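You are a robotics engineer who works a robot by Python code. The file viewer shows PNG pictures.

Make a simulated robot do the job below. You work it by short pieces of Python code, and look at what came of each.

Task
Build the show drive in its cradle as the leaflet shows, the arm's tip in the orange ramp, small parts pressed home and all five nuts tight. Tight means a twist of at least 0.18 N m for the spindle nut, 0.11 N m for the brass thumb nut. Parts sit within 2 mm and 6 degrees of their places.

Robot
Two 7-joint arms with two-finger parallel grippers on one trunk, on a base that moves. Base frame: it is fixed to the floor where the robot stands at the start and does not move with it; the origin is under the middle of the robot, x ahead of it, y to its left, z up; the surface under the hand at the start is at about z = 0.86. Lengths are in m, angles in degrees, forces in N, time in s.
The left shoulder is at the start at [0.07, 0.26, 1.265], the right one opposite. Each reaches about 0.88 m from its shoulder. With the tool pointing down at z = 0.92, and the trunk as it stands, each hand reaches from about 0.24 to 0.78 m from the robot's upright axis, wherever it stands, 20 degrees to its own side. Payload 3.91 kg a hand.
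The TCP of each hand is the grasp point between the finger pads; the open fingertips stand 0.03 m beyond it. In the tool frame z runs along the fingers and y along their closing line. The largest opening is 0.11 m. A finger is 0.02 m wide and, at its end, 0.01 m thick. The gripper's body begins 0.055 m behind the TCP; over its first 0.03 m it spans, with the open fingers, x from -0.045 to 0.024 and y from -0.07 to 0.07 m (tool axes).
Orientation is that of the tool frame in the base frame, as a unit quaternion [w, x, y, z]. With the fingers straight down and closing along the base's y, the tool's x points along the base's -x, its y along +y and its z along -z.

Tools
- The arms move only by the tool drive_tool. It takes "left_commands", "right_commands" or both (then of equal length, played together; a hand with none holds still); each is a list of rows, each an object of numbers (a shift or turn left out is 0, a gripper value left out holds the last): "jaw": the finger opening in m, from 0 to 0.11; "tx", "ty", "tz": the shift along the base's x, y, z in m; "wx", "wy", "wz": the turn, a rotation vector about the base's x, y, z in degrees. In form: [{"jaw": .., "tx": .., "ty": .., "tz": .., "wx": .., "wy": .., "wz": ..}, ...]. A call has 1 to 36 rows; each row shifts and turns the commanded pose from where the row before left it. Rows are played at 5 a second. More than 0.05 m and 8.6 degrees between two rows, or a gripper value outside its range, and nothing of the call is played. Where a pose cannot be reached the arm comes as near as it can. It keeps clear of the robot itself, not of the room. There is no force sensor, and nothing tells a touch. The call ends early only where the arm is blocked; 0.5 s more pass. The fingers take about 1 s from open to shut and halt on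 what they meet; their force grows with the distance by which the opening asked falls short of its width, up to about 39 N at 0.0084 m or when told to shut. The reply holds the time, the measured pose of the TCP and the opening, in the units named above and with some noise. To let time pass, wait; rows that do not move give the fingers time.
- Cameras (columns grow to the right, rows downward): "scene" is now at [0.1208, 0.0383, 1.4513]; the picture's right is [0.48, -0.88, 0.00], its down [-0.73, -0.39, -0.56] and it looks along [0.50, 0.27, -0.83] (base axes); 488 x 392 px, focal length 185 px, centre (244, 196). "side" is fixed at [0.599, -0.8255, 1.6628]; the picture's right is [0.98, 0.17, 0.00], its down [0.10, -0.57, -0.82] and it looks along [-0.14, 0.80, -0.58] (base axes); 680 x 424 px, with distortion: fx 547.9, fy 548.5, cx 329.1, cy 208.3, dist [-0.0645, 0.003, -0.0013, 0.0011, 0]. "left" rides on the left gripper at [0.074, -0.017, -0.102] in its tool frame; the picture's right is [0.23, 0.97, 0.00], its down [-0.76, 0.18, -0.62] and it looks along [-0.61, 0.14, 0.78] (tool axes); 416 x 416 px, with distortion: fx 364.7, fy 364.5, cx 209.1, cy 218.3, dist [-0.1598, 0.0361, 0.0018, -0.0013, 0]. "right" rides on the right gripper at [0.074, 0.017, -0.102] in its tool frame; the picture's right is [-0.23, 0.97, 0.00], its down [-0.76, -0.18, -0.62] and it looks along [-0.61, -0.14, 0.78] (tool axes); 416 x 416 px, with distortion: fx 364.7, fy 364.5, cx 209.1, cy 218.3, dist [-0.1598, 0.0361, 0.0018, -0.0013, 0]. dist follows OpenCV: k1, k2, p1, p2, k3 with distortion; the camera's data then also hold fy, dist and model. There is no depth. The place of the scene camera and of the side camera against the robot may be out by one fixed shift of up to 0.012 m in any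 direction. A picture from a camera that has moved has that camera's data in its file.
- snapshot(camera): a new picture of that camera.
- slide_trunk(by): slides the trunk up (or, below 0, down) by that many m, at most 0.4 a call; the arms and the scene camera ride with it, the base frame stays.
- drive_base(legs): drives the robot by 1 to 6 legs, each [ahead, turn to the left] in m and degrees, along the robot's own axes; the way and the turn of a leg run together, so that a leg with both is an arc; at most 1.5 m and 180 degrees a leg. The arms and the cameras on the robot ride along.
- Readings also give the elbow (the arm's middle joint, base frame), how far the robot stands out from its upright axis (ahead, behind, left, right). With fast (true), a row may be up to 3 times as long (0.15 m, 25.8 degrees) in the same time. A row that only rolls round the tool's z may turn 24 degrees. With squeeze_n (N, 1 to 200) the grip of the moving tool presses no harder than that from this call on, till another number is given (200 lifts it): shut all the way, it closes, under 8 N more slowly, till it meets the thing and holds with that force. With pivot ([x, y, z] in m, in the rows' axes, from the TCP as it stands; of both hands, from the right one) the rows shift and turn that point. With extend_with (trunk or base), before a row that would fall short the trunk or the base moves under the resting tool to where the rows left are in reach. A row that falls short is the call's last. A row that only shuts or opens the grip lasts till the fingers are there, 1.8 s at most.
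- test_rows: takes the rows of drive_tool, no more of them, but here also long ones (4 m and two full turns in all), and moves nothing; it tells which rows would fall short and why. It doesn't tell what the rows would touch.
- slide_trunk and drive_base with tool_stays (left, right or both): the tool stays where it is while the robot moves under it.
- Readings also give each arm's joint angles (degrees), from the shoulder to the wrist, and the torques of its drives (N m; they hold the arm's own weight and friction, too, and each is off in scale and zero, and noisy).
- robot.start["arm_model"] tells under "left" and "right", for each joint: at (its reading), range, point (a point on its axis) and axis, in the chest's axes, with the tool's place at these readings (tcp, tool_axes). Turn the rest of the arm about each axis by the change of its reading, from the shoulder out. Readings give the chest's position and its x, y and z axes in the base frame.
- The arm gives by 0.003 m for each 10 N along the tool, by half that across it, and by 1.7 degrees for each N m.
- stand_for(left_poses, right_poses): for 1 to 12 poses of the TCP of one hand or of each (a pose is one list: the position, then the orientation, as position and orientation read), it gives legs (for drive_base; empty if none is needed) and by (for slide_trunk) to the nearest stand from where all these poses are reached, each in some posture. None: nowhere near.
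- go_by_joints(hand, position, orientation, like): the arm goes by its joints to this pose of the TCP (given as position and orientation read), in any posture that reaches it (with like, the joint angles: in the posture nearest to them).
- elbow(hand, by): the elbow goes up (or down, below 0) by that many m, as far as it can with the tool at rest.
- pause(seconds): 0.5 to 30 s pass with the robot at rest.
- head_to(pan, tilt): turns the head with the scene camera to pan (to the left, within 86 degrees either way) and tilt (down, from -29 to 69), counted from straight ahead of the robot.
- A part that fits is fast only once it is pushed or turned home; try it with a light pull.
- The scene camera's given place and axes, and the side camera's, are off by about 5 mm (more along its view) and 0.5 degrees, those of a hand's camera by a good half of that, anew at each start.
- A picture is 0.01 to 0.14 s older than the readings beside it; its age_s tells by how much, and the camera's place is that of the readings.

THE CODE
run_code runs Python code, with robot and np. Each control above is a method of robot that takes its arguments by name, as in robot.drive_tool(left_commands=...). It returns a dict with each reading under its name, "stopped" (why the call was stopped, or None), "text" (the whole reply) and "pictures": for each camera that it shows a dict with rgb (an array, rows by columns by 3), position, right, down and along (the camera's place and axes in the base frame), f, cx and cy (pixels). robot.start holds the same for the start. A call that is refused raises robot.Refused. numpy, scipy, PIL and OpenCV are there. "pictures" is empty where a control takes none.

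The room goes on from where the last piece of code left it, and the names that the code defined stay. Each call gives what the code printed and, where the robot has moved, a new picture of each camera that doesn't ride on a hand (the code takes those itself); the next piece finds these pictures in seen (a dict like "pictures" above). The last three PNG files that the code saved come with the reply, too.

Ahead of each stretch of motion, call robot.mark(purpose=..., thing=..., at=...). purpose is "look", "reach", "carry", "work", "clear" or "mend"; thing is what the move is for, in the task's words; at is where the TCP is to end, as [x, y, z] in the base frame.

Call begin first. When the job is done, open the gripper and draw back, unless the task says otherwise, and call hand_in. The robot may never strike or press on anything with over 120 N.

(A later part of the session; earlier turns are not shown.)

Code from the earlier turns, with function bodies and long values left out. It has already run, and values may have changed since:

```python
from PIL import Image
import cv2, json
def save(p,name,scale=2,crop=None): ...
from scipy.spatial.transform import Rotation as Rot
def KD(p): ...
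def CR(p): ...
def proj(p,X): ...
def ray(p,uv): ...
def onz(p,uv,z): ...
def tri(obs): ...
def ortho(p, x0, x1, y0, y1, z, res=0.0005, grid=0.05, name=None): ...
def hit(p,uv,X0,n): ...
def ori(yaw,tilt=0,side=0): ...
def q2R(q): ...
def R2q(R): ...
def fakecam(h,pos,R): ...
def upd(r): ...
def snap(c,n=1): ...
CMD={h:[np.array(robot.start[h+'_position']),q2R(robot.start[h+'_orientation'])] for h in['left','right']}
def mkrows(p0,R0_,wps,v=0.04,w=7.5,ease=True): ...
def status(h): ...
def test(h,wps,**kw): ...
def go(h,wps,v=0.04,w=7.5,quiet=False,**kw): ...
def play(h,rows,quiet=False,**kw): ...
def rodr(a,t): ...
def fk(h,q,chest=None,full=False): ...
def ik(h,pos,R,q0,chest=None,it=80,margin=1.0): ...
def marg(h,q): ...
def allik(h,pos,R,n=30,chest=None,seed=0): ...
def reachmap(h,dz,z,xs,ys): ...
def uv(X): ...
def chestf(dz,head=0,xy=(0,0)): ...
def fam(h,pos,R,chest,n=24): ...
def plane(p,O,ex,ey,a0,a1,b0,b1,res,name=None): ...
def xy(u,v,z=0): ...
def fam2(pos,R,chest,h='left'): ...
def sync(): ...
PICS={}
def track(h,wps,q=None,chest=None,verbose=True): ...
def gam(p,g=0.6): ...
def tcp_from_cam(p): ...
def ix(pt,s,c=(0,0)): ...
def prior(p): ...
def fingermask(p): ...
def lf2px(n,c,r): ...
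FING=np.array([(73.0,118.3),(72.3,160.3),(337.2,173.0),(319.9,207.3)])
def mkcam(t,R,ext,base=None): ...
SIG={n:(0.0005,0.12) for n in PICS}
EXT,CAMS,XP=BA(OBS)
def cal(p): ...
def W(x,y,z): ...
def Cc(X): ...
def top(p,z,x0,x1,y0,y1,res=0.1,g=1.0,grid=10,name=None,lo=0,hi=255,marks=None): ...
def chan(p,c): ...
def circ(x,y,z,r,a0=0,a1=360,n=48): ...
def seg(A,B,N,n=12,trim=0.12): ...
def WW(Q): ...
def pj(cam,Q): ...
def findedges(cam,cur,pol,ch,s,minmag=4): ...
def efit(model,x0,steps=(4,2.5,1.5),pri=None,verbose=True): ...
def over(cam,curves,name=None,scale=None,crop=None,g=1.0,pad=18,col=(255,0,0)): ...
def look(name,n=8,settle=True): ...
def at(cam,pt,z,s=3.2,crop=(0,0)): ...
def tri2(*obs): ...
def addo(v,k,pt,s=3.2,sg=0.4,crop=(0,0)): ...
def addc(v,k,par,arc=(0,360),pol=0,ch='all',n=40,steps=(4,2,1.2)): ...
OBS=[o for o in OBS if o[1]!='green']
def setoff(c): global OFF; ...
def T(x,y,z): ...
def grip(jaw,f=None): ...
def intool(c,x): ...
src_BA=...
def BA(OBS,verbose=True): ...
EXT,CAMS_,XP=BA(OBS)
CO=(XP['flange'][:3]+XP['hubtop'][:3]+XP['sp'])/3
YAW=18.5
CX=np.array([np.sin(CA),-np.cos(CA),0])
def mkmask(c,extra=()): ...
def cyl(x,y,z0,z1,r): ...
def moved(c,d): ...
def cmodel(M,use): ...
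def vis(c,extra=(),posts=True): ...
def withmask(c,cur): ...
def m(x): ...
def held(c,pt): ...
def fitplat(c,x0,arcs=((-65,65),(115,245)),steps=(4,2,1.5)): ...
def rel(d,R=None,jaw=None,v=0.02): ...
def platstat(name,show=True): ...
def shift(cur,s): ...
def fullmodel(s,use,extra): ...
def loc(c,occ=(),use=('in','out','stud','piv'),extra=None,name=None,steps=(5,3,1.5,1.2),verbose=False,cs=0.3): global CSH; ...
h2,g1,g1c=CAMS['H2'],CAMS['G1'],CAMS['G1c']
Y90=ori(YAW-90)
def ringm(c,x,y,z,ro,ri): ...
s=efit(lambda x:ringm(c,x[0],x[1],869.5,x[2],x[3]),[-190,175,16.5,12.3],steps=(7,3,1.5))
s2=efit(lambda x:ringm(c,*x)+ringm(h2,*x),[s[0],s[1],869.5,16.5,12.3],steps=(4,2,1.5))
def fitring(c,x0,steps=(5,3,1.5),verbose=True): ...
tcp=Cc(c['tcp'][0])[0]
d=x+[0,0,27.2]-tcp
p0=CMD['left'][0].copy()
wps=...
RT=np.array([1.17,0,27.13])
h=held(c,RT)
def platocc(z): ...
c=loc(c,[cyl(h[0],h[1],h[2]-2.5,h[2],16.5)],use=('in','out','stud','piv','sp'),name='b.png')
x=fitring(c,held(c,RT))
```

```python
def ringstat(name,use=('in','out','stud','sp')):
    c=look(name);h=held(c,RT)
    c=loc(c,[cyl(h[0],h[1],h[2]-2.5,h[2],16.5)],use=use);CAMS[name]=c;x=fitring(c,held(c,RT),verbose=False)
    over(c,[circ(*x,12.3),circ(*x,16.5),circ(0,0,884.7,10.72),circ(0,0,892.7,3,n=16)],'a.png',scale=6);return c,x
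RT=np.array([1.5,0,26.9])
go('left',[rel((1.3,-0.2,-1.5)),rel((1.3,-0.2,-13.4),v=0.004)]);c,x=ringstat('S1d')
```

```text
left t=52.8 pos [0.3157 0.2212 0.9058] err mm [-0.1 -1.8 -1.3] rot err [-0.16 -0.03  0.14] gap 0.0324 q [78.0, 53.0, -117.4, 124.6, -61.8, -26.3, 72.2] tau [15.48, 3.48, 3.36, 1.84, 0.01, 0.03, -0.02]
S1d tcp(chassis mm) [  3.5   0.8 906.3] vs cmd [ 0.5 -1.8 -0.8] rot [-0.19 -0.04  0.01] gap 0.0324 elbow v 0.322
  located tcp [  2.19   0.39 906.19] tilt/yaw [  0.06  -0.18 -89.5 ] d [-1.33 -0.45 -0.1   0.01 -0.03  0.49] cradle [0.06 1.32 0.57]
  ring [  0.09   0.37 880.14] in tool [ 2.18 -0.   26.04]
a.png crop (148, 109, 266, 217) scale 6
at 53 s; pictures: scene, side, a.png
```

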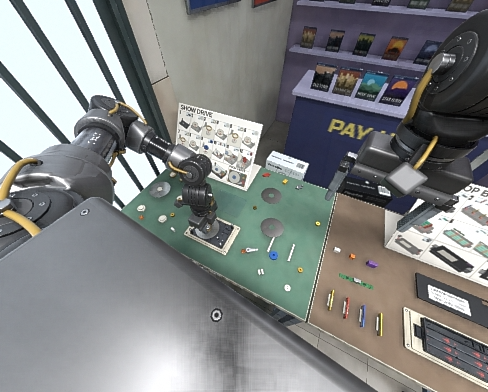

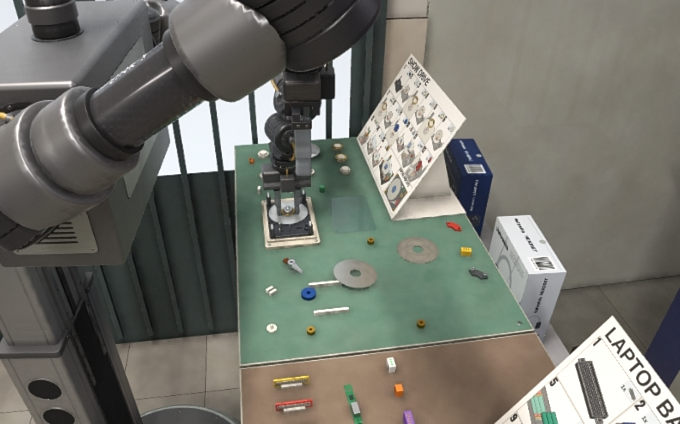

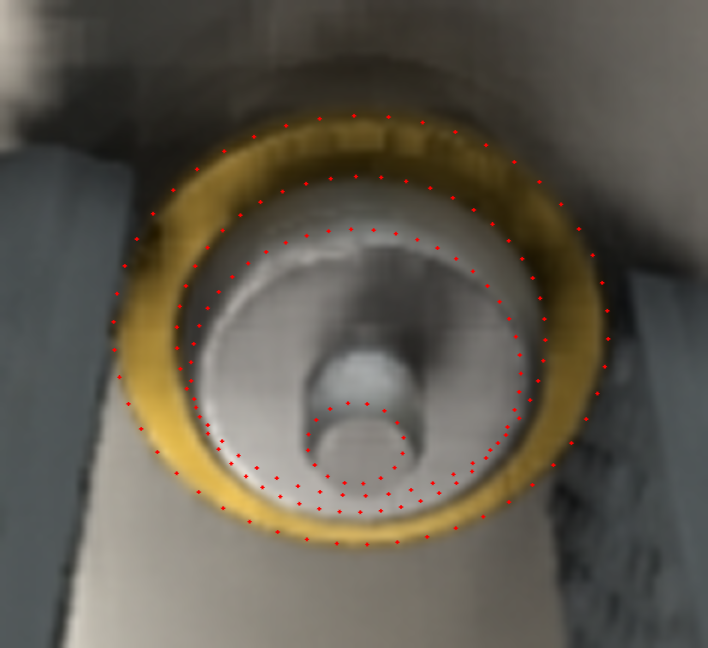

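```python
CSH=np.array([-0.41,0.17,-0.23])
c=loc(cal(PICS['S1d']),[],use=('in','out','stud','sp','hub'),name='b.png',verbose=True,cs=0.6,steps=(7,5,3,1.5,1.2))
```

```text
fit [-2.   -1.18 -0.1   0.03 -0.2  -0.32 -0.58  0.47 -0.25] sd [0.03 0.03 0.04 0.05 0.11 0.04 0.05 0.11 0.04] n [13, 10, 20, 25, 14, 3, 0, 12, 12, 0, 0, 10, 24] med px [0.08, 0.11, 0.1, 0.1, 0.1, 0.21, None, 0.1, 0.14, None, None, 0.39, 0.3]
  located tcp [  1.52  -0.34 906.19] tilt/yaw [  0.24  -0.16 -90.31] d [-2.   -1.18 -0.1   0.03 -0.2  -0.32] cradle [-0.58  0.47 -0.25]
b.png crop (0, 0, 416, 300) scale 3
at 53 s; pictures: b.png
```

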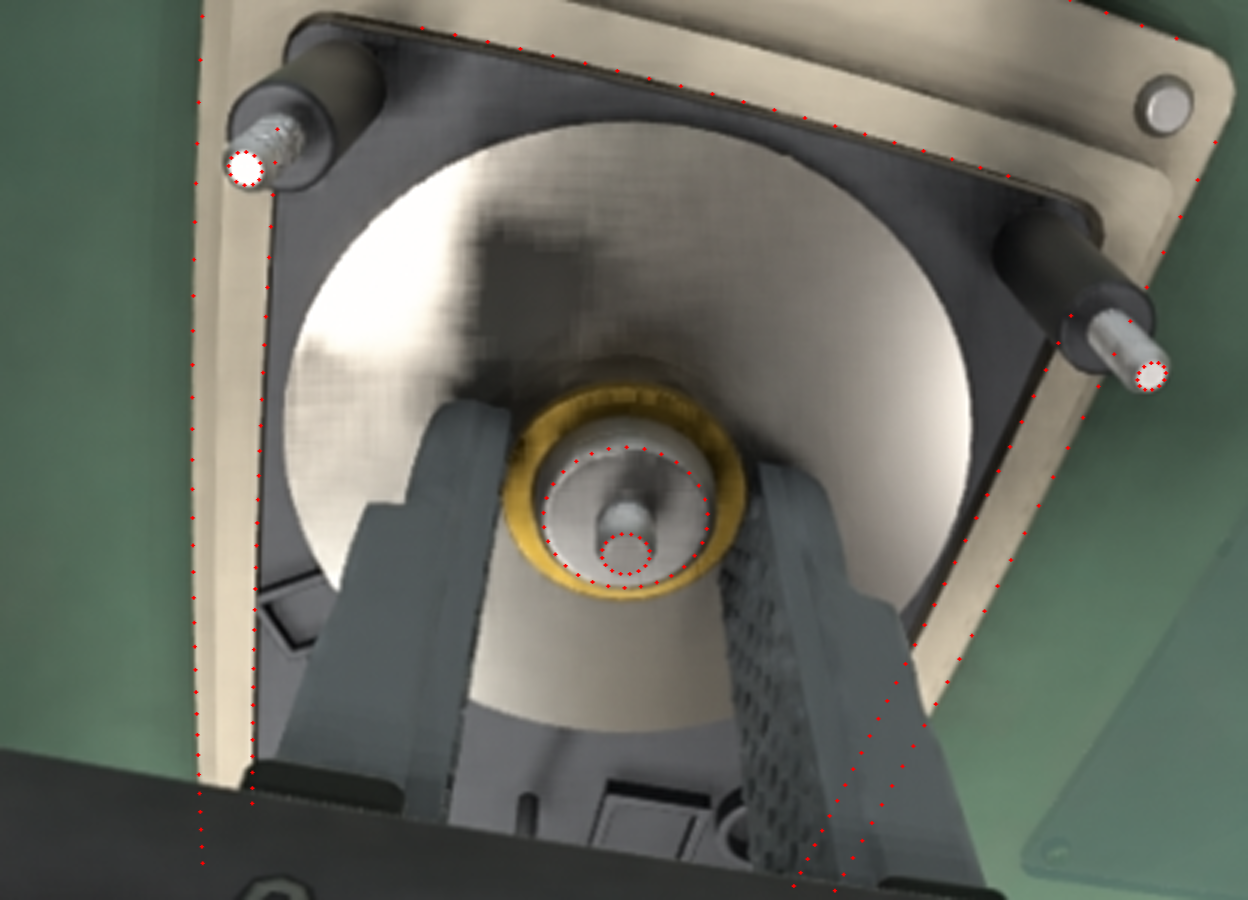

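```python
DM=np.array([-1.1,-0.7,0,0.03,-0.15,-0.2])
def loc(c,occ=(),use=('in','out','stud','piv'),extra=None,name=None,steps=(4,2.5,1.5,1.2),verbose=False,cs=0.3,d0=None):
    global CSH
    vis(c,occ);sg=np.array([1.5,1.5,1.5,0.08,0.08,0.12]);d0=DM if d0 is None else np.array(d0,float)
    def m0(x):
        cc=moved(c,x);return [(withmask(cc,cur),cur,pol,ch) for cur,pol,ch in fullmodel(CSH,[u for u in use if u in('in','out')],None)]
    x0=efit(m0,d0,steps=(8,4,2),pri=lambda y:(y-d0)/sg,verbose=False) if('in' in use or 'out' in use) else d0
    def m(x):
        cc=moved(c,x);return [(withmask(cc,cur),cur,pol,ch) for cur,pol,ch in fullmodel(x[6:],use,extra)]
    x=efit(m,list(x0)+list(CSH),steps=steps,pri=lambda y:np.r_[(y[:6]-d0)/sg,(y[6:]-CSH)/np.array([cs,cs,cs/2])],verbose=verbose)
    cc=moved(c,x);t,R=cc['tcp'];CSH=x[6:].copy();cc['d']=x[:6]
    print('  located tcp',Cc(t)[0].round(2),'tilt/yaw',Rot.from_matrix(R@ori(YAW).T).as_euler('xyz',degrees=True).round(2),'d',x[:6].round(2),'cradle',CSH.round(2))
    if name: over(cc,[q[0] for q in fullmodel(CSH,use,extra)],name,crop=(0,0,416,300),scale=3)
    return cc
go('left',[rel((0,0.2,-2.0),v=0.002)])
robot.mark(purpose='clear',thing='spacer 1',at=W(0,0,950).tolist())
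grip(0.044);c=look('S1e',settle=False)
c=loc(c,use=('in','out','stud','sp','hub'))
cc=dict(c);mkmask(cc)
x=efit(lambda x:[(cc,circ(x[0],x[1],x[2],16.5),-1,'rb')],[0,0,876.5]);over(c,[circ(*x,16.5)],'a.png',scale=6);
```

```text
left t=53.7 pos [0.3158 0.221  0.9058] err mm [-0.2 -2.1  0.7] rot err [-0.    0.    0.05] gap 0.0324 q [79.0, 52.6, -118.9, 124.6, -60.9, -26.1, 72.3] tau [13.55, 3.38, 2.62, 1.11, 0.32, 0.04, -0.1]
left t=54.5 pos [0.316  0.2208 0.9057] err mm [ 0.  -2.3  0.6] rot err [-0.    0.    0.05] gap 0.044 q [79.0, 52.6, -118.9, 124.6, -61.0, -26.1, 72.3] tau [12.32, 3.76, 2.25, 1.07, 0.16, -0.07, -0.14]
S1e tcp(chassis mm) [  3.8   0.9 906.2] vs cmd [ 0.5 -2.1  1.1] rot [-0.07 -0.02  0.03] gap 0.044 elbow v 0.317
  located tcp [  1.83  -0.21 906.11] tilt/yaw [  0.23  -0.03 -90.26] d [-1.93 -1.14 -0.12  0.04 -0.21 -0.29] cradle [-0.6   0.57 -0.21]
fit [  0.3   -0.12 876.01] sd [0.14 0.04 0.25] n [40] med px [0.28]
a.png crop (149, 106, 265, 212) scale 6
at 55 s; pictures: scene, side, a.png
```

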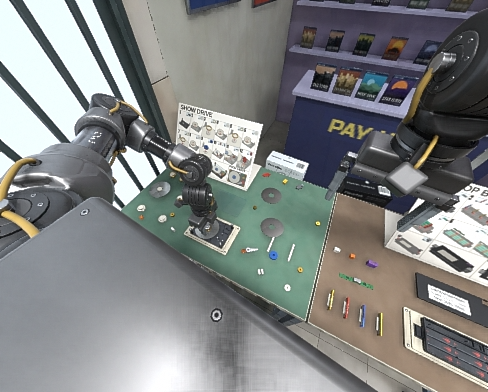

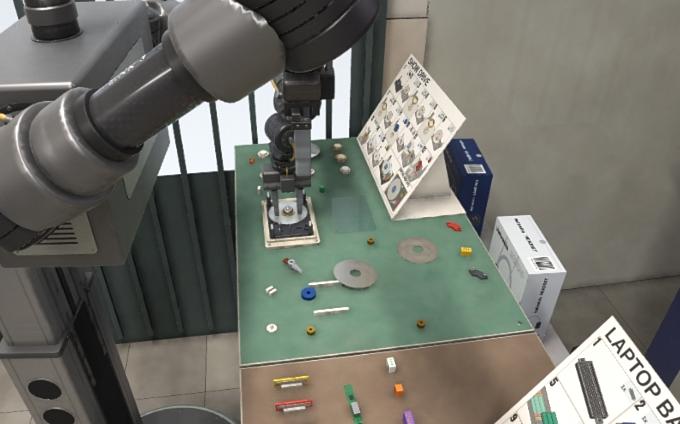

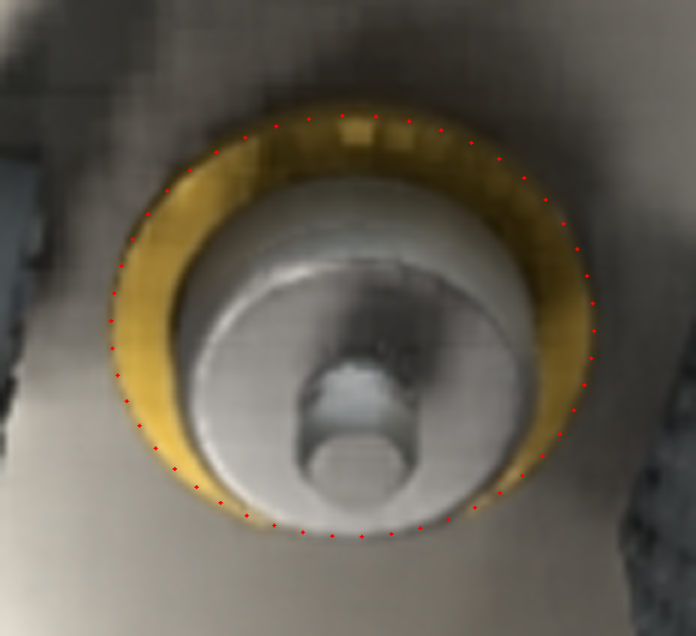

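```python
tcam=mkcam(np.zeros(3),np.eye(3),EXT)
tiles=[];info=[]
for n in ['V2b','P1e','S1a','S1e','S1c']:
    p=PICS[n];g=p['gap']/2;row=[]
    for s in(-1,1):
        u=proj(tcam,[[0.0095,s*g,0.03]])[0];c0=(int(u[0])-12,int(u[1])-12)
        im=cv2.resize(gam(p,0.7)[c0[1]:c0[1]+25,c0[0]:c0[0]+25],None,fx=10,fy=10,interpolation=cv2.INTER_CUBIC)
        for z,dy,col in[(0.03,0,(255,0,0)),(0.0322,0.0008,(0,255,255))]:
            for Q in[[[0.0095,s*(g+dy)+s*k*0.0005,z] for k in range(10)],[[0.0095-k*0.0007,s*(g+dy),z] for k in range(10)],[[0.0095,s*(g+dy),z-k*0.001] for k in range(10)]]:
                for q in (proj(tcam,Q)-c0+0.5)*10-0.5: cv2.circle(im,(int(q[0]),int(q[1])),1,col,-1)
        row.append(im);info.append((n,s,p['gap'],c0))
    tiles.append(np.vstack(row))
Image.fromarray(np.hstack(tiles)).save('a.png');print(info)
```

```text
[('V2b', -1, 0.1102, (61, 106)), ('V2b', 1, 0.1102, (325, 160)), ('P1e', -1, 0.1041, (68, 107)), ('P1e', 1, 0.1041, (318, 159)), ('S1a', -1, 0.0524, (134, 120)), ('S1a', 1, 0.0524, (262, 146)), ('S1e', -1, 0.044, (145, 122)), ('S1e', 1, 0.044, (252, 144)), ('S1c', -1, 0.0324, (159, 125)), ('S1c', 1, 0.0324, (238, 141))]
at 55 s; pictures: a.png
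```

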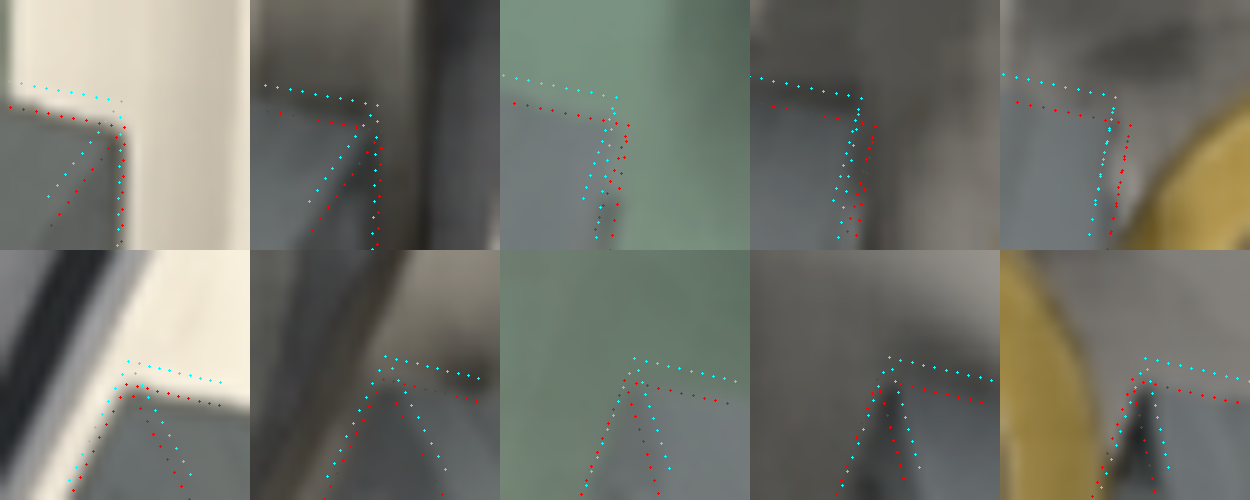

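```python
FOBS=[(0.1102,1,-1,FING[0]),(0.1102,-1,-1,FING[1]),(0.1102,1,1,FING[2]),(0.1102,-1,1,FING[3]),(0.0524,1,-1,(145.45,132.35)),(0.0524,1,1,(274.65,159.05)),(0.0324,1,-1,(169.95,136.95)),(0.0324,1,1,(251.85,154.05))]
s2_=src_BA.replace("[x[6]/0.5,x[7]/0.4]","[x[6]/0.5,(x[7]-0.7)/0.5]").replace("w=0.0095+x[6]*1e-3;z=0.03+x[7]*1e-3","w=0.0095+x[6]*1e-3")
s2_=s2_.replace("[[w,-0.055,z],[-w,-0.055,z],[w,0.055,z],[-w,0.055,z]])-FING)","[[sx*w,sy*(g/2+x[7]*1e-3),0.03] for g,sx,sy,u in FOBS])-np.array([o[3] for o in FOBS]))").replace("s.fun[-8:]","s.fun[-16:]")
exec(s2_);src_BA=s2_
OLD={k:Cc(XP[k][:3])[0] for k in ['flange','hubtop','sp','stNL','stFL','piv','scFL']}
for n in ['H1','H2','G1','P1a','V2b']: SIG[n]=(0.0007,0.1)
EXT,CAMS_,XP=BA(OBS)
dd=np.array([Cc(XP[k][:3])[0]-OLD[k] for k in OLD]);print(dd.round(2),dd.mean(0))
```

```text
ext [ 1.41  0.16 -0.86 -0.17  0.08  0.14  0.08  0.81] sd [0.4  0.35 0.41 0.11 0.14 0.08 0.08 0.12] rms 0.39 fing [ 0.04  0.25 -0.08 -0.23 -0.14  0.13 -0.19  0.23 -0.14 -0.24  0.14 -0.05  0.19  0.06  0.06 -0.05]
G1 [ 0.36  0.07  0.22  0.02 -0.02 -0.  ]
H1 [ 0.46 -0.44  0.16 -0.02 -0.01  0.01]
H2 [-0.15  0.18  0.06  0.01 -0.02  0.01]
L0 [ 0.03 -0.01  0.04  0.05  0.01 -0.03]
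L1 [-0.03 -0.03 -0.07 -0.01 -0.   -0.  ]
LA [-0.61  0.83  0.5  -0.13  0.03  0.02]
LB [ 0.37  0.41  0.57 -0.19 -0.11  0.21]
P1a [-0.79  0.31 -0.92 -0.04  0.04  0.02]
V1 [-0.22  1.67 -0.07 -0.04 -0.04  0.26]
V2b [ 0.06 -0.22  0.35  0.03 -0.01 -0.02]
flange [ -0.4    0.07 873.83] 16.38 sd [0.45 0.6  0.91 0.09]
greent [-103.16   98.1   875.11] 6.61 sd [0.4  0.49 0.66 0.05]
hubtop [ -0.2    0.01 885.91] 10.78 sd [0.44 0.6  0.86 0.06]
plat1 [-194.63   73.36  869.93] 47.49 sd [0.38 0.47 0.59 0.08]
m1 [ 69.99  -1.92 892.43]
peg1 [-194.56   73.56  872.32]
piv [ 63.09 -23.95 891.93]
pivb [ 63.   -23.93 871.44]
scFL [-64.59  54.11 868.  ]
scNL [-64.54 -54.   868.41]
sp [ -0.54   0.19 893.95]
stFL [-43.48  44.48 909.16]
stNL [-43.55 -43.95 909.87]
[[-0.38  0.09  1.16]
 [-0.37  0.09  1.21]
 [-0.38  0.09  1.21]
 [-0.68 -0.1   1.38]
 [-0.59  0.37  1.26]
 [-0.   -0.09  1.19]
 [-0.69  0.33  1.27]] [-0.44239616  0.11187227  1.2405329 ]
at 55 s; pictures: none, as the robot has not moved
```

```python
CO=CO+0.0*CX+np.array([0,0,0.0018])
def at(cam,pt,z,s=3.2,crop=(0,0)): return Cc(onz(cam,ix(pt,s,crop),z*1e-3+CO[2]))[0]
DM=np.array([0,0,0,0,0,-0.1])
for n,u,cs0 in [('V2b',('in','out','stud','piv','hub'),(0,0,0)),('V1',('in','out','stud','hub'),(0,0,0)),('P1e',('in','out','stud','sp','hub'),(-.4,.3,-.2)),('S1c',('in','out','stud','sp'),(-.4,.3,-.2)),('S1e',('in','out','stud','sp','hub'),(-.6,.5,-.2))]:
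    CSH=np.array(cs0,float);CAMS[n]=loc(cal(PICS[n]),use=u)
for n in ['H1','H2','G1','LA','LB','L0','L1']: CAMS[n]=CAMS_[n]
for n in ['S1a','S1b']: CAMS[n]=cal(PICS[n])
c=CAMS['H1'];mkmask(c)
g=at(c,(128,160),868)
p2=efit(lambda x:[(c,circ(x[0],x[1],868.1,47.5,n=90),1,'mat')],g[:2],steps=(8,4,2));over(c,[circ(*p2,868.1,47.5)],'a.png')
x=fitring(CAMS['S1a'],(-190,175,869.5));x=fitring(CAMS['S1a'],(-257,176,869.5))
save(gam(PICS['LB'],0.7),'b.png',2.5)
```

```text
located tcp [ 10.71  12.79 964.16] tilt/yaw [   0.02    0.29 -179.64] d [ 0.43 -0.85  0.03 -0.01 -0.27  0.  ] cradle [-0.02  0.    0.01]
  located tcp [-63.75   1.34 971.43] tilt/yaw [  0.31   0.33 -89.03] d [-0.82  0.05 -0.28  0.01 -0.09  0.45] cradle [-0.05  0.06  0.09]
  located tcp [  1.38   0.38 900.92] tilt/yaw [  0.23  -0.01 -90.31] d [ 0.41  0.12 -0.55  0.15 -0.18 -0.12] cradle [-0.43  0.33 -0.2 ]
  located tcp [  1.17   0.42 915.93] tilt/yaw [  0.11   0.06 -90.28] d [ 0.   -0.79  0.24  0.24 -0.08 -0.25] cradle [-0.57  0.13 -0.22]
  located tcp [  3.04  -0.01 904.13] tilt/yaw [  0.29   0.01 -90.23] d [-0.73 -0.93 -0.31  0.08 -0.27 -0.26] cradle [-0.57  0.59 -0.2 ]
fit [-312.37   73.25] sd [0.17 0.1 ] n [6] med px [0.1]
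a.png crop (0, 0, 140, 146) scale 6.849
fit [-191.59  174.95  870.09] sd [0.08 0.03 0.15] n [48, 48] med px [0.1, 0.19]
  ring [-191.59  174.95  870.09] in tool [-0.26 -0.17 43.25]
fit [-257.3   175.05  869.54] sd [0.09 0.07 0.45] n [22, 21] med px [0.1, 0.11]
  ring [-257.3   175.05  869.54] in tool [65.46 -0.23 43.63]
at 55 s; pictures: a.png, b.png
```

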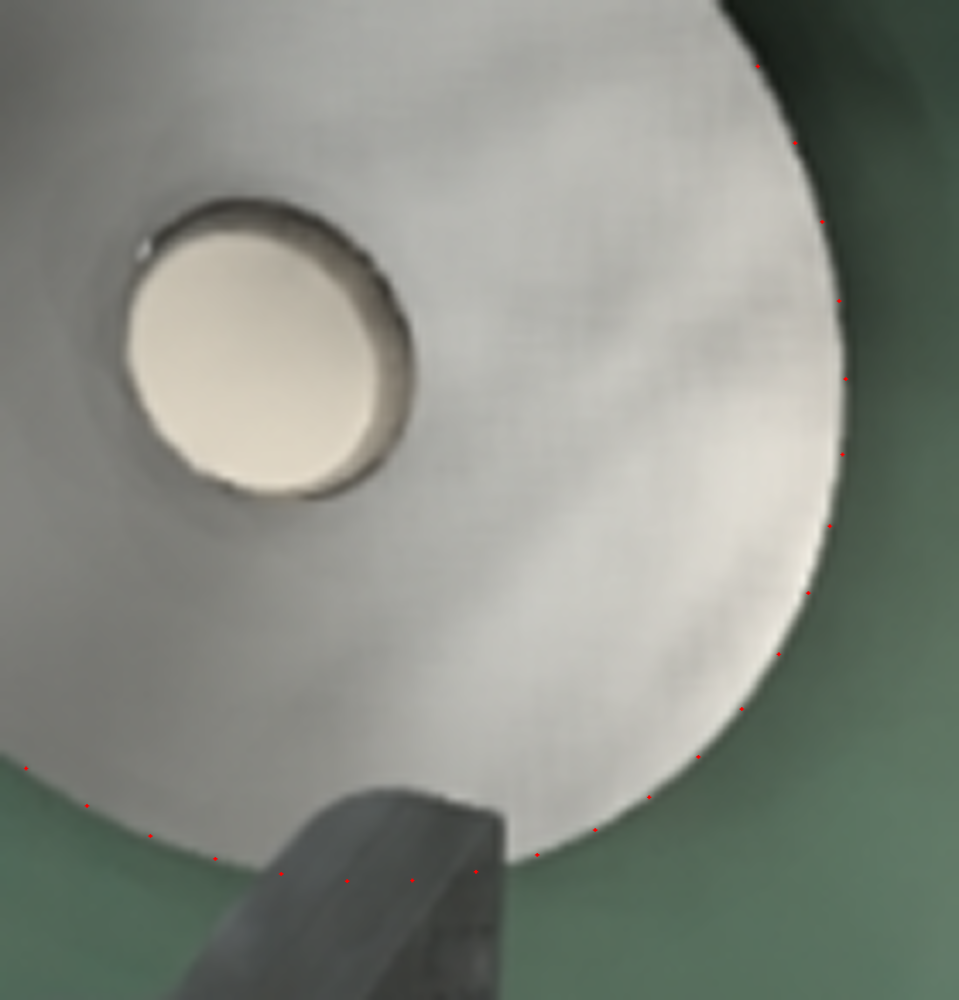

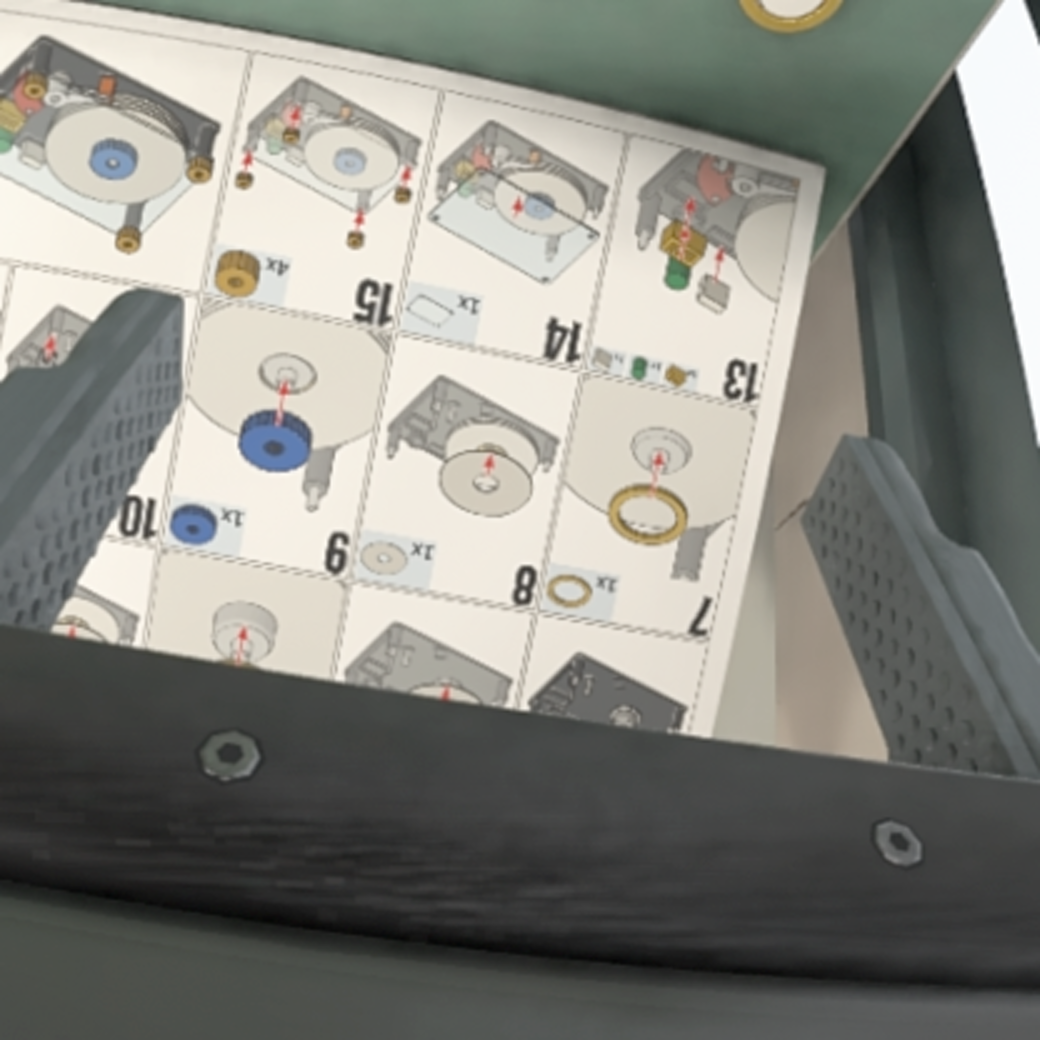

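```python
OFF=np.array([-0.6,-1.0,-1.6])*1e-3
Y180=ori(YAW-180);Y135=ori(YAW-135)
robot.mark(purpose='reach',thing='platter 2',at=W(-312.4,73.3,895.5).tolist())
wps=[(T(2,0,925),None,None,0.025),(T(-5,5,950),None),(T(-110,40,955),ori(YAW-125),0.11),(T(-290,70,935),Y180),(T(-312.4,73.3,912),None,None,0.02)]
track('left',wps)
go('left',wps,w=8.4,squeeze_n=200);c=look('G2a')
def fitplat2(c,x0,steps=(6,3,1.5)):
    c=dict(c);mkmask(c)
    x=efit(lambda x:[(c,circ(x[0],x[1],x[2],47.5,n=90),0,'all')],x0,steps=steps);print('  in tool',intool(c,x));return x
x=fitplat2(c,(-312.4,73.3,868.1));over(c,[circ(*x,47.5,n=90)],'a.png',crop=(0,0,416,300),scale=2.5);
```

```text
[0.371 0.108 0.928] True [  82.   53. -118.  127.  -64.  -24.   75.] max elbow v 0.322
[0.376 0.115 0.953] True [  86.   55. -118.  130.  -66.  -21.   76.] max elbow v 0.33
[0.412 0.22  0.958] True [  90.   69. -119.  117.  -64.  -12.   15.] max elbow v 0.387
[0.444 0.4   0.938] True [  92.   76. -125.   84.  -57.    4.  -75.] max elbow v 0.409
[0.447 0.422 0.915] True [  87.   74. -126.   77.  -52.    7.  -79.] max elbow v 0.402
left t=58.3 pos [0.2831 0.5423 0.9127] err mm [-2.2 -2.5 -2.7] rot err [-0.08 -0.24 -0.08] gap 0.1093 q [85.1, 74.5, -123.0, 77.6, -52.6, 6.4, -79.1] tau [12.58, 3.59, 4.61, -1.57, 0.12, -0.11, -0.05]
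G2a tcp(chassis mm) [-311.6   70.9  911.3] vs cmd [-2.6 -2.6 -2.3] rot [-0.09 -0.19 -0.14] gap 0.1093 elbow v 0.404
fit [-313.05   72.33  868.67] sd [0.02 0.03 0.05] n [84] med px [0.09]
  in tool [ 1.35 -1.6  42.64]
a.png crop (0, 0, 416, 300) scale 2.5
at 59 s; pictures: scene, side, a.png
```

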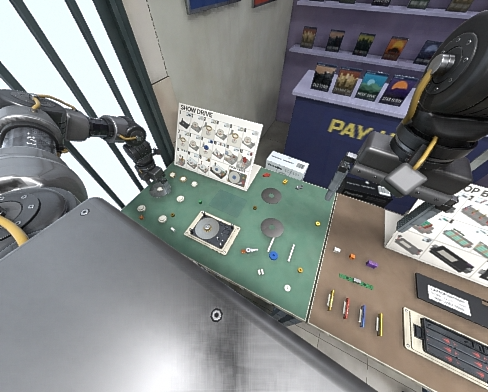

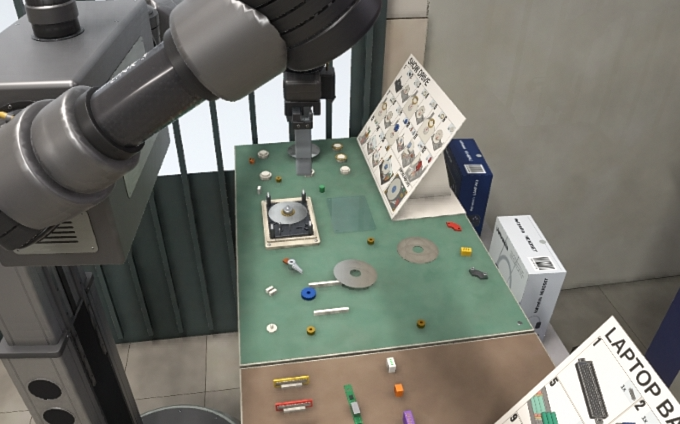

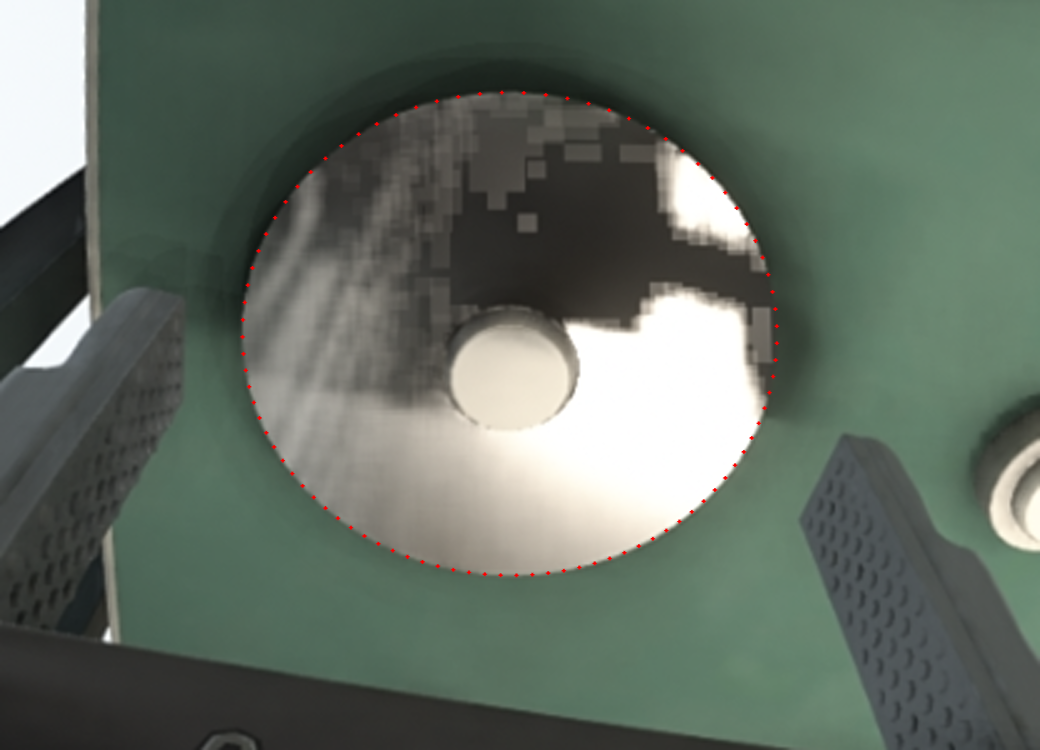

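```python
def relt(d,R=None,jaw=None,v=0.01): return (CMD['left'][0]+CMD['left'][1]@np.array(d,float)*1e-3,R,jaw,v)
go('left',[relt(intool(c,x)-[0,0,27.0])]);c=look('G2b');x=fitplat2(c,x)
```

```text
left t=59.6 pos [0.2848 0.5434 0.8976] err mm [-1.3 -3.3 -2.2] rot err [-0.09 -0.13 -0.08] gap 0.1093 q [82.3, 73.1, -123.2, 75.5, -49.9, 7.2, -78.9] tau [12.88, 4.6, 4.17, -1.56, 0.13, -0.13, -0.06]
G2b tcp(chassis mm) [-312.8   72.4  895.4] vs cmd [-2.3 -2.8 -2.5] rot [-0.09 -0.14 -0.13] gap 0.1093 elbow v 0.399
fit [-312.89   72.63  868.7 ] sd [0.02 0.03 0.04] n [88] med px [0.1]
  in tool [ 0.16 -0.12 26.72]
at 60 s; pictures: scene, side
```

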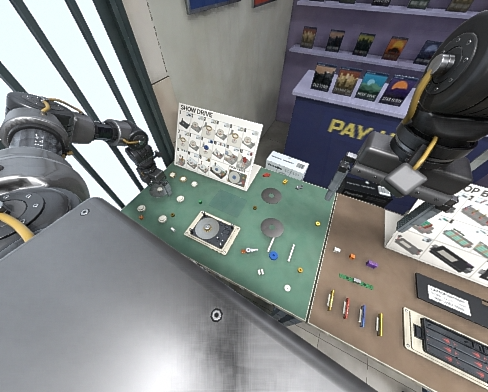

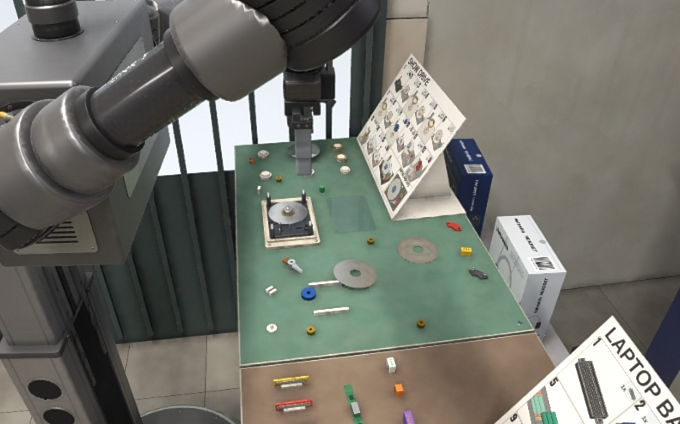

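```python
PT=intool(c,x);PT[1]=0
grip(0.08,15)
robot.mark(purpose='carry',thing='platter 2',at=W(0,0,904.5).tolist())
OFFC=np.array([-0.42,-1.07,-2.6])*1e-3;OFF=OFFC.copy()
p0=CMD['left'][0].copy()
wps=[(p0+[0,0,0.01],None,None,0.01),(p0+[0,0,0.035],None,None,0.03),(T(-270,66,945),ori(YAW-172)),(T(-10,3,950),Y90),(T(0,0,940),None),(T(0,0,917),None,None,0.012)]
go('left',wps,w=8.4)
def platstat(name,show=True,use=('in','out','stud','sp')):
    c=look(name);h=held(c,PT)
    c=loc(c,[],use=use);CAMS[name]=c;x=fitplat(c,held(c,PT))
    if show: over(c,[circ(x[0],x[1],x[2],12.3),circ(0,0,884.7,10.72),circ(0,0,892.7,3,n=16)],'a.png',scale=7)
    return c,x
c,x=platstat('P2a');over(c,[q[0] for q in fullmodel(CSH,('in','out','stud','sp'),None)],'b.png',crop=(0,0,416,300),scale=2.5);
```

```text
left t=61.5 pos [0.2847 0.5439 0.8976] err mm [-1.4 -2.8 -2.2] rot err [-0.08 -0.24 -0.08] gap 0.0945 q [82.2, 73.0, -123.1, 75.3, -49.8, 7.4, -79.0] tau [12.02, 3.79, 4.07, -2.14, 0.21, -0.04, -0.08]
left t=65.4 pos [0.3159 0.2233 0.9187] err mm [ 1.1 -2.  -2.7] rot err [-0.03  0.16 -0.27] gap 0.0945 q [77.9, 53.8, -114.4, 126.1, -65.4, -25.1, 73.4] tau [15.74, 4.25, 4.2, 2.18, 0.03, 0.02, -0.09]
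P2a tcp(chassis mm) [  1.5   0.7 918.1] vs cmd [ 0.7 -2.3 -1.5] rot [ 0.12 -0.1  -0.27] gap 0.0945 elbow v 0.325
  located tcp [  1.29  -0.15 916.96] tilt/yaw [  0.09   0.13 -90.49] d [-0.24 -0.87 -1.15  0.01  0.01 -0.22] cradle [-0.72  0.58 -0.26]
fit [  1.5   -0.14 889.39] sd [0.04 0.03 0.06] n [39, 39] med px [0.19, 0.35]
  in tool [-0.26 -0.05 27.57]
a.png crop (158, 119, 253, 211) scale 7
b.png crop (0, 0, 416, 300) scale 2.5
at 66 s; pictures: scene, side, a.png, b.png
```

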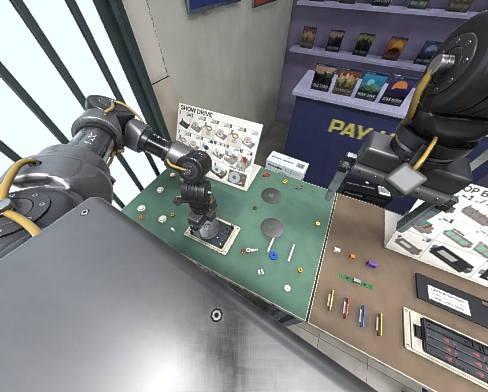

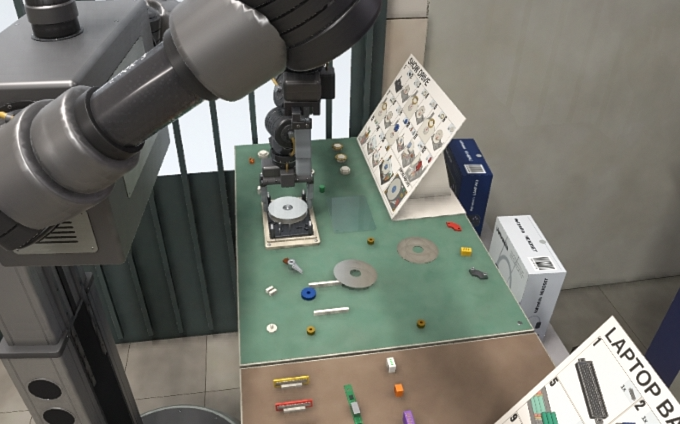

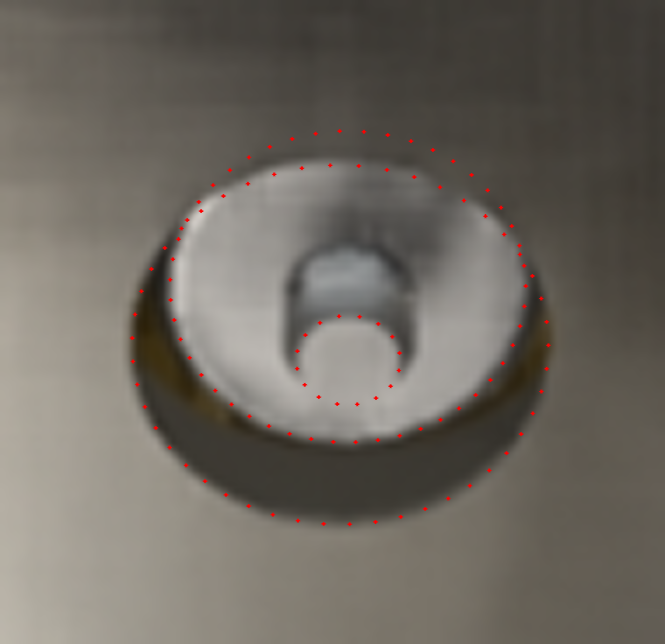

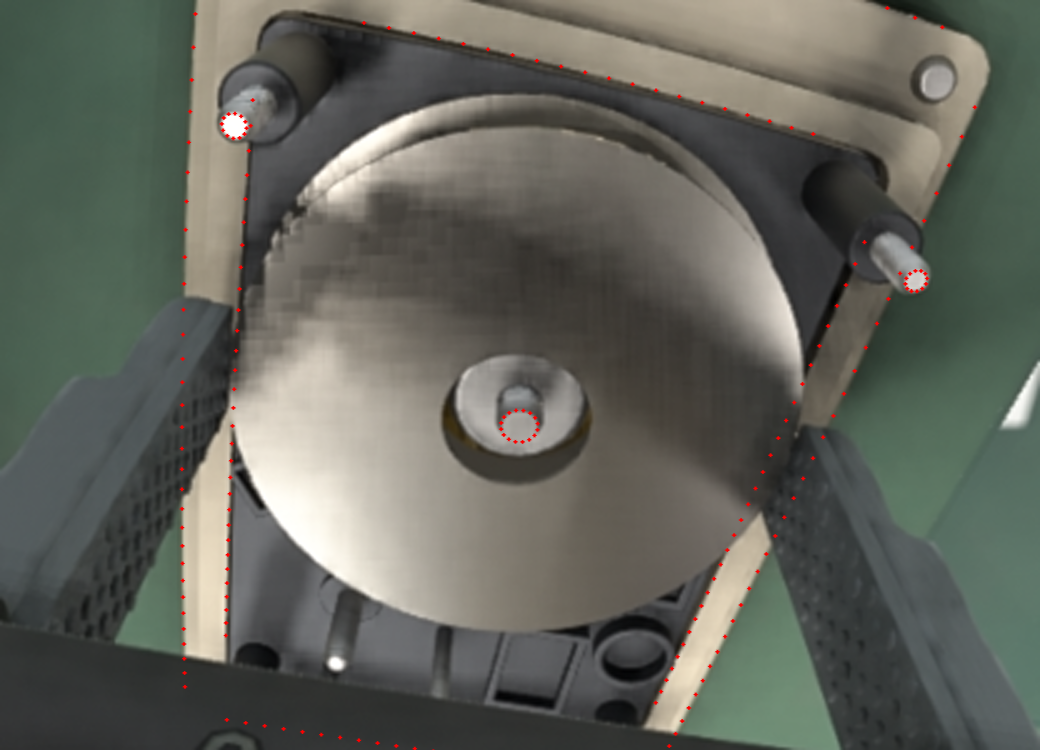

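```python
go('left',[rel((-1.1,0.15,-1.5)),rel((-1.1,0.15,-11.4),v=0.004)]);c,x=platstat('P2b',use=('in','out','stud','sp','hub'))
```

```text
left t=67.0 pos [0.3139 0.224  0.9084] err mm [-0.7 -2.4 -1.6] rot err [ 0.19 -0.13 -0.27] gap 0.0945 q [76.3, 53.8, -114.5, 124.8, -64.1, -26.6, 71.9] tau [14.69, 3.92, 4.1, 2.11, 0.14, -0.13, -0.07]
P2b tcp(chassis mm) [ -0.   -0.6 906.5] vs cmd [-0.8 -2.3 -1.7] rot [ 0.22 -0.14 -0.28] gap 0.0945 elbow v 0.324
  located tcp [ -0.05  -0.28 906.56] tilt/yaw [  0.42   0.33 -90.45] d [-0.01  0.29  0.1   0.11 -0.28 -0.17] cradle [-0.63  0.63 -0.2 ]
fit [  0.09  -0.04 879.05] sd [0.03 0.03 0.05] n [40, 39] med px [0.1, 0.1]
  in tool [-0.22 -0.   27.51]
a.png crop (158, 124, 253, 215) scale 7
at 68 s; pictures: scene, side, a.png
```

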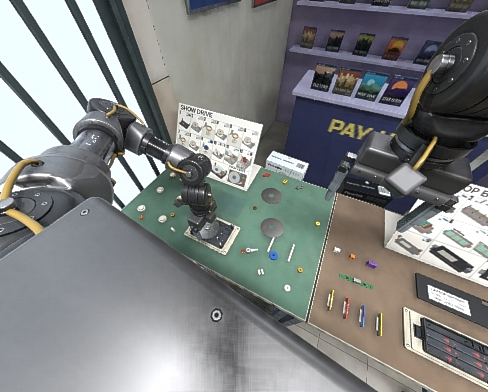

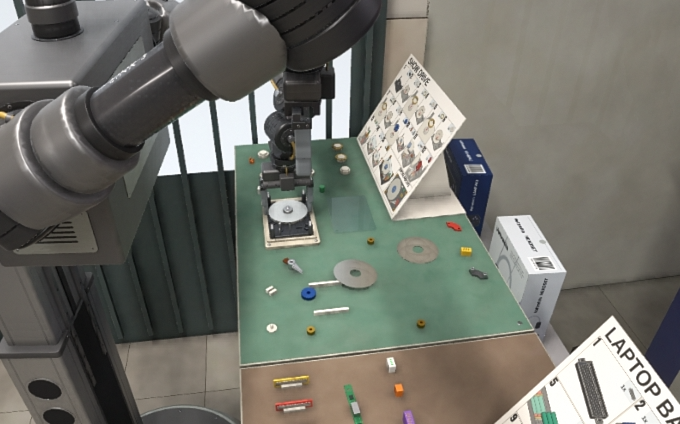

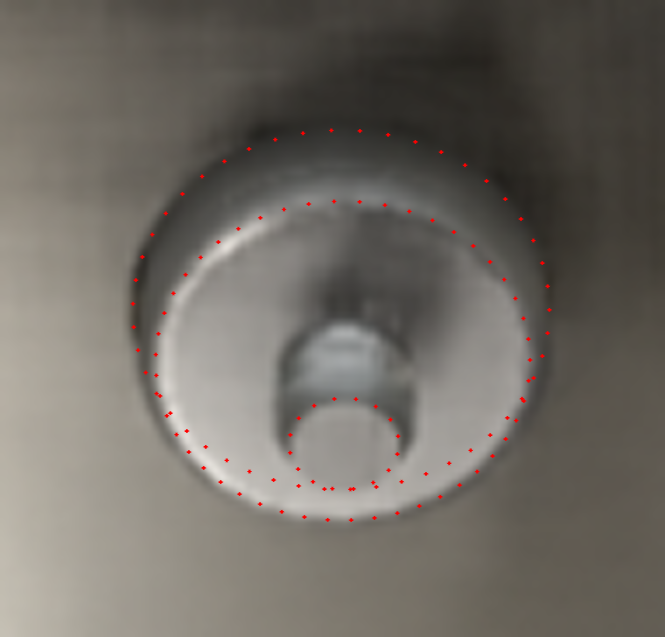

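```python
robot.mark(purpose='clear',thing='platter 2',at=W(0,0,950).tolist())
grip(0.103);c=look('P2c',settle=False);c=loc(c,use=('in','out','stud','sp','hub'));x=fitplat(c,(0,0,877.7),arcs=((-75,75),))
x=fitplat(c,(0,0,877.7))
robot.mark(purpose='reach',thing='spacer 2',at=W(-257.3,175,896.8).tolist())
OFF=np.array([-0.8,-0.9,-1.8])*1e-3
wps=[(T(0,0,925),None,None,0.025),(T(-8,8,952),None),(T(-80,60,952),None,0.046),(T(-245,168,935),None),(T(-257.3,175,911),None,None,0.025)]
track('left',wps)
go('left',wps,squeeze_n=200);c=look('S2a');x=fitring(c,(-257.3,175,869.6),steps=(8,4,2,1.5))
```

```text
left t=68.3 pos [0.3138 0.2241 0.9083] err mm [-0.8 -2.3 -1.7] rot err [ 0.19 -0.13 -0.27] gap 0.1032 q [76.3, 53.8, -114.5, 124.8, -64.0, -26.6, 71.8] tau [14.89, 4.01, 4.03, 1.98, 0.06, -0.04, -0.03]
P2c tcp(chassis mm) [ -0.3  -0.5 906.3] vs cmd [-0.8 -2.1 -1.9] rot [ 0.21 -0.13 -0.28] gap 0.1032 elbow v 0.324
  located tcp [ -0.22  -0.17 906.37] tilt/yaw [  0.39   0.33 -90.45] d [ 0.04  0.34  0.11  0.12 -0.26 -0.17] cradle [-0.63  0.62 -0.2 ]
fit [  0.2   -0.1  877.83] sd [0.22 0.04 0.21] n [40] med px [0.1]
  in tool [-0.52 -0.16 28.54]
fit [  0.3   -0.09 877.75] sd [0.03 0.03 0.05] n [40, 39] med px [0.1, 0.18]
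  in tool [-0.61 -0.16 28.62]
[0.371 0.11  0.929] True [  79.   55. -114.  127.  -67.  -24.   74.] max elbow v 0.327
[0.379 0.118 0.956] True [  83.   56. -113.  129.  -69.  -20.   75.] max elbow v 0.335
[0.432 0.19  0.956] True [  85.   64. -112.  115.  -67.  -13.   54.] max elbow v 0.368
[0.541 0.354 0.939] True [  85.   61. -115.   68.  -61.    8.   16.] max elbow v 0.375
[0.549 0.366 0.915] True [  81.   58. -116.   61.  -58.   11.   13.] max elbow v 0.343
left t=71.3 pos [0.3979 0.5216 0.9122] err mm [-1.6 -3.1 -2.4] rot err [-0.16 -0.03 -0.11] gap 0.046 q [79.8, 58.4, -114.3, 61.6, -57.9, 10.2, 12.7] tau [18.67, 5.05, 3.91, -1.84, 0.17, -0.12, -0.01]
S2a tcp(chassis mm) [-254.9  172.7  910.8] vs cmd [-2.3 -3.9 -2. ] rot [-0.07 -0.12 -0.07] gap 0.046 elbow v 0.345
fit [-256.97  174.28  870.09] sd [0.08 0.03 0.15] n [48, 48] med px [0.1, 0.2]
  ring [-256.97  174.28  870.09] in tool [ 2.11  1.55 40.75]
at 72 s; pictures: scene, side
```

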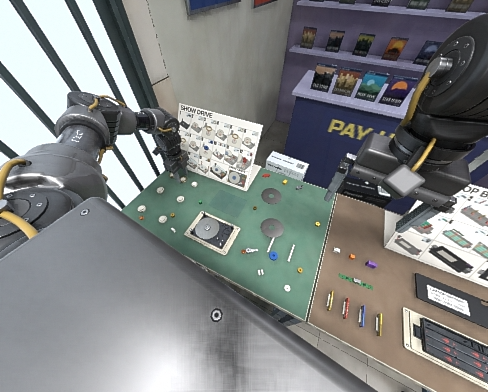

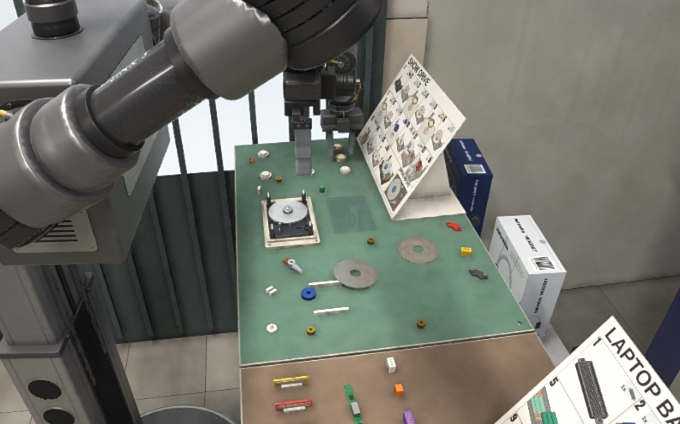

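```python
go('left',[relt(intool(c,x)-[0.3,0,26.6])]);c=look('S2b');x=fitring(c,x);RT=intool(c,x)
if abs(RT[1])<1.2 and 25.6<RT[2]<27.5:
    grip(0.02,15);RT[1]=0
    robot.mark(purpose='carry',thing='spacer 2',at=W(0,0,907.5).tolist())
    p0=CMD['left'][0].copy();OFF=np.array([-0.6,-2.0,-2.2])*1e-3
    wps=[(p0+[0,0,0.01],None,None,0.01),(p0+[0,0,0.03],None,None,0.03),(T(-200,140,948),None),(T(-10,8,950),None),(T(RT[0],0,940),None),(T(RT[0],0,918),None,None,0.012)]
    go('left',wps)
    def ringstat(name,use=('in','out','stud','sp')):
        c=look(name);c=loc(c,[],use=use);CAMS[name]=c;x=fitring(c,held(c,RT),verbose=False)
        over(c,[circ(*x,12.3),circ(*x,16.5),circ(0,0,884.7,10.72),circ(0,0,892.7,3,n=16)],'a.png',scale=6);print('  by grasp',held(c,RT).round(2));return c,x
    c,x=ringstat('S2c')
```

```text
left t=72.7 pos [0.3994 0.5233 0.8985] err mm [-1.  -3.6 -2. ] rot err [-0.16 -0.03 -0.11] gap 0.046 q [77.9, 57.1, -114.4, 59.0, -56.4, 11.2, 12.1] tau [18.47, 5.58, 3.81, -1.87, 0.11, -0.15, -0.01]
S2b tcp(chassis mm) [-256.8  175.8  897.3] vs cmd [-0.8 -3.3 -1.3] rot [-0.07 -0.14 -0.06] gap 0.046 elbow v 0.338
fit [-257.11  175.43  869.35] sd [0.08 0.03 0.13] n [48, 48] med px [0.11, 0.19]
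  ring [-257.11  175.43  869.35] in tool [ 0.34 -0.47 27.96]
at 73 s; pictures: scene, side
```

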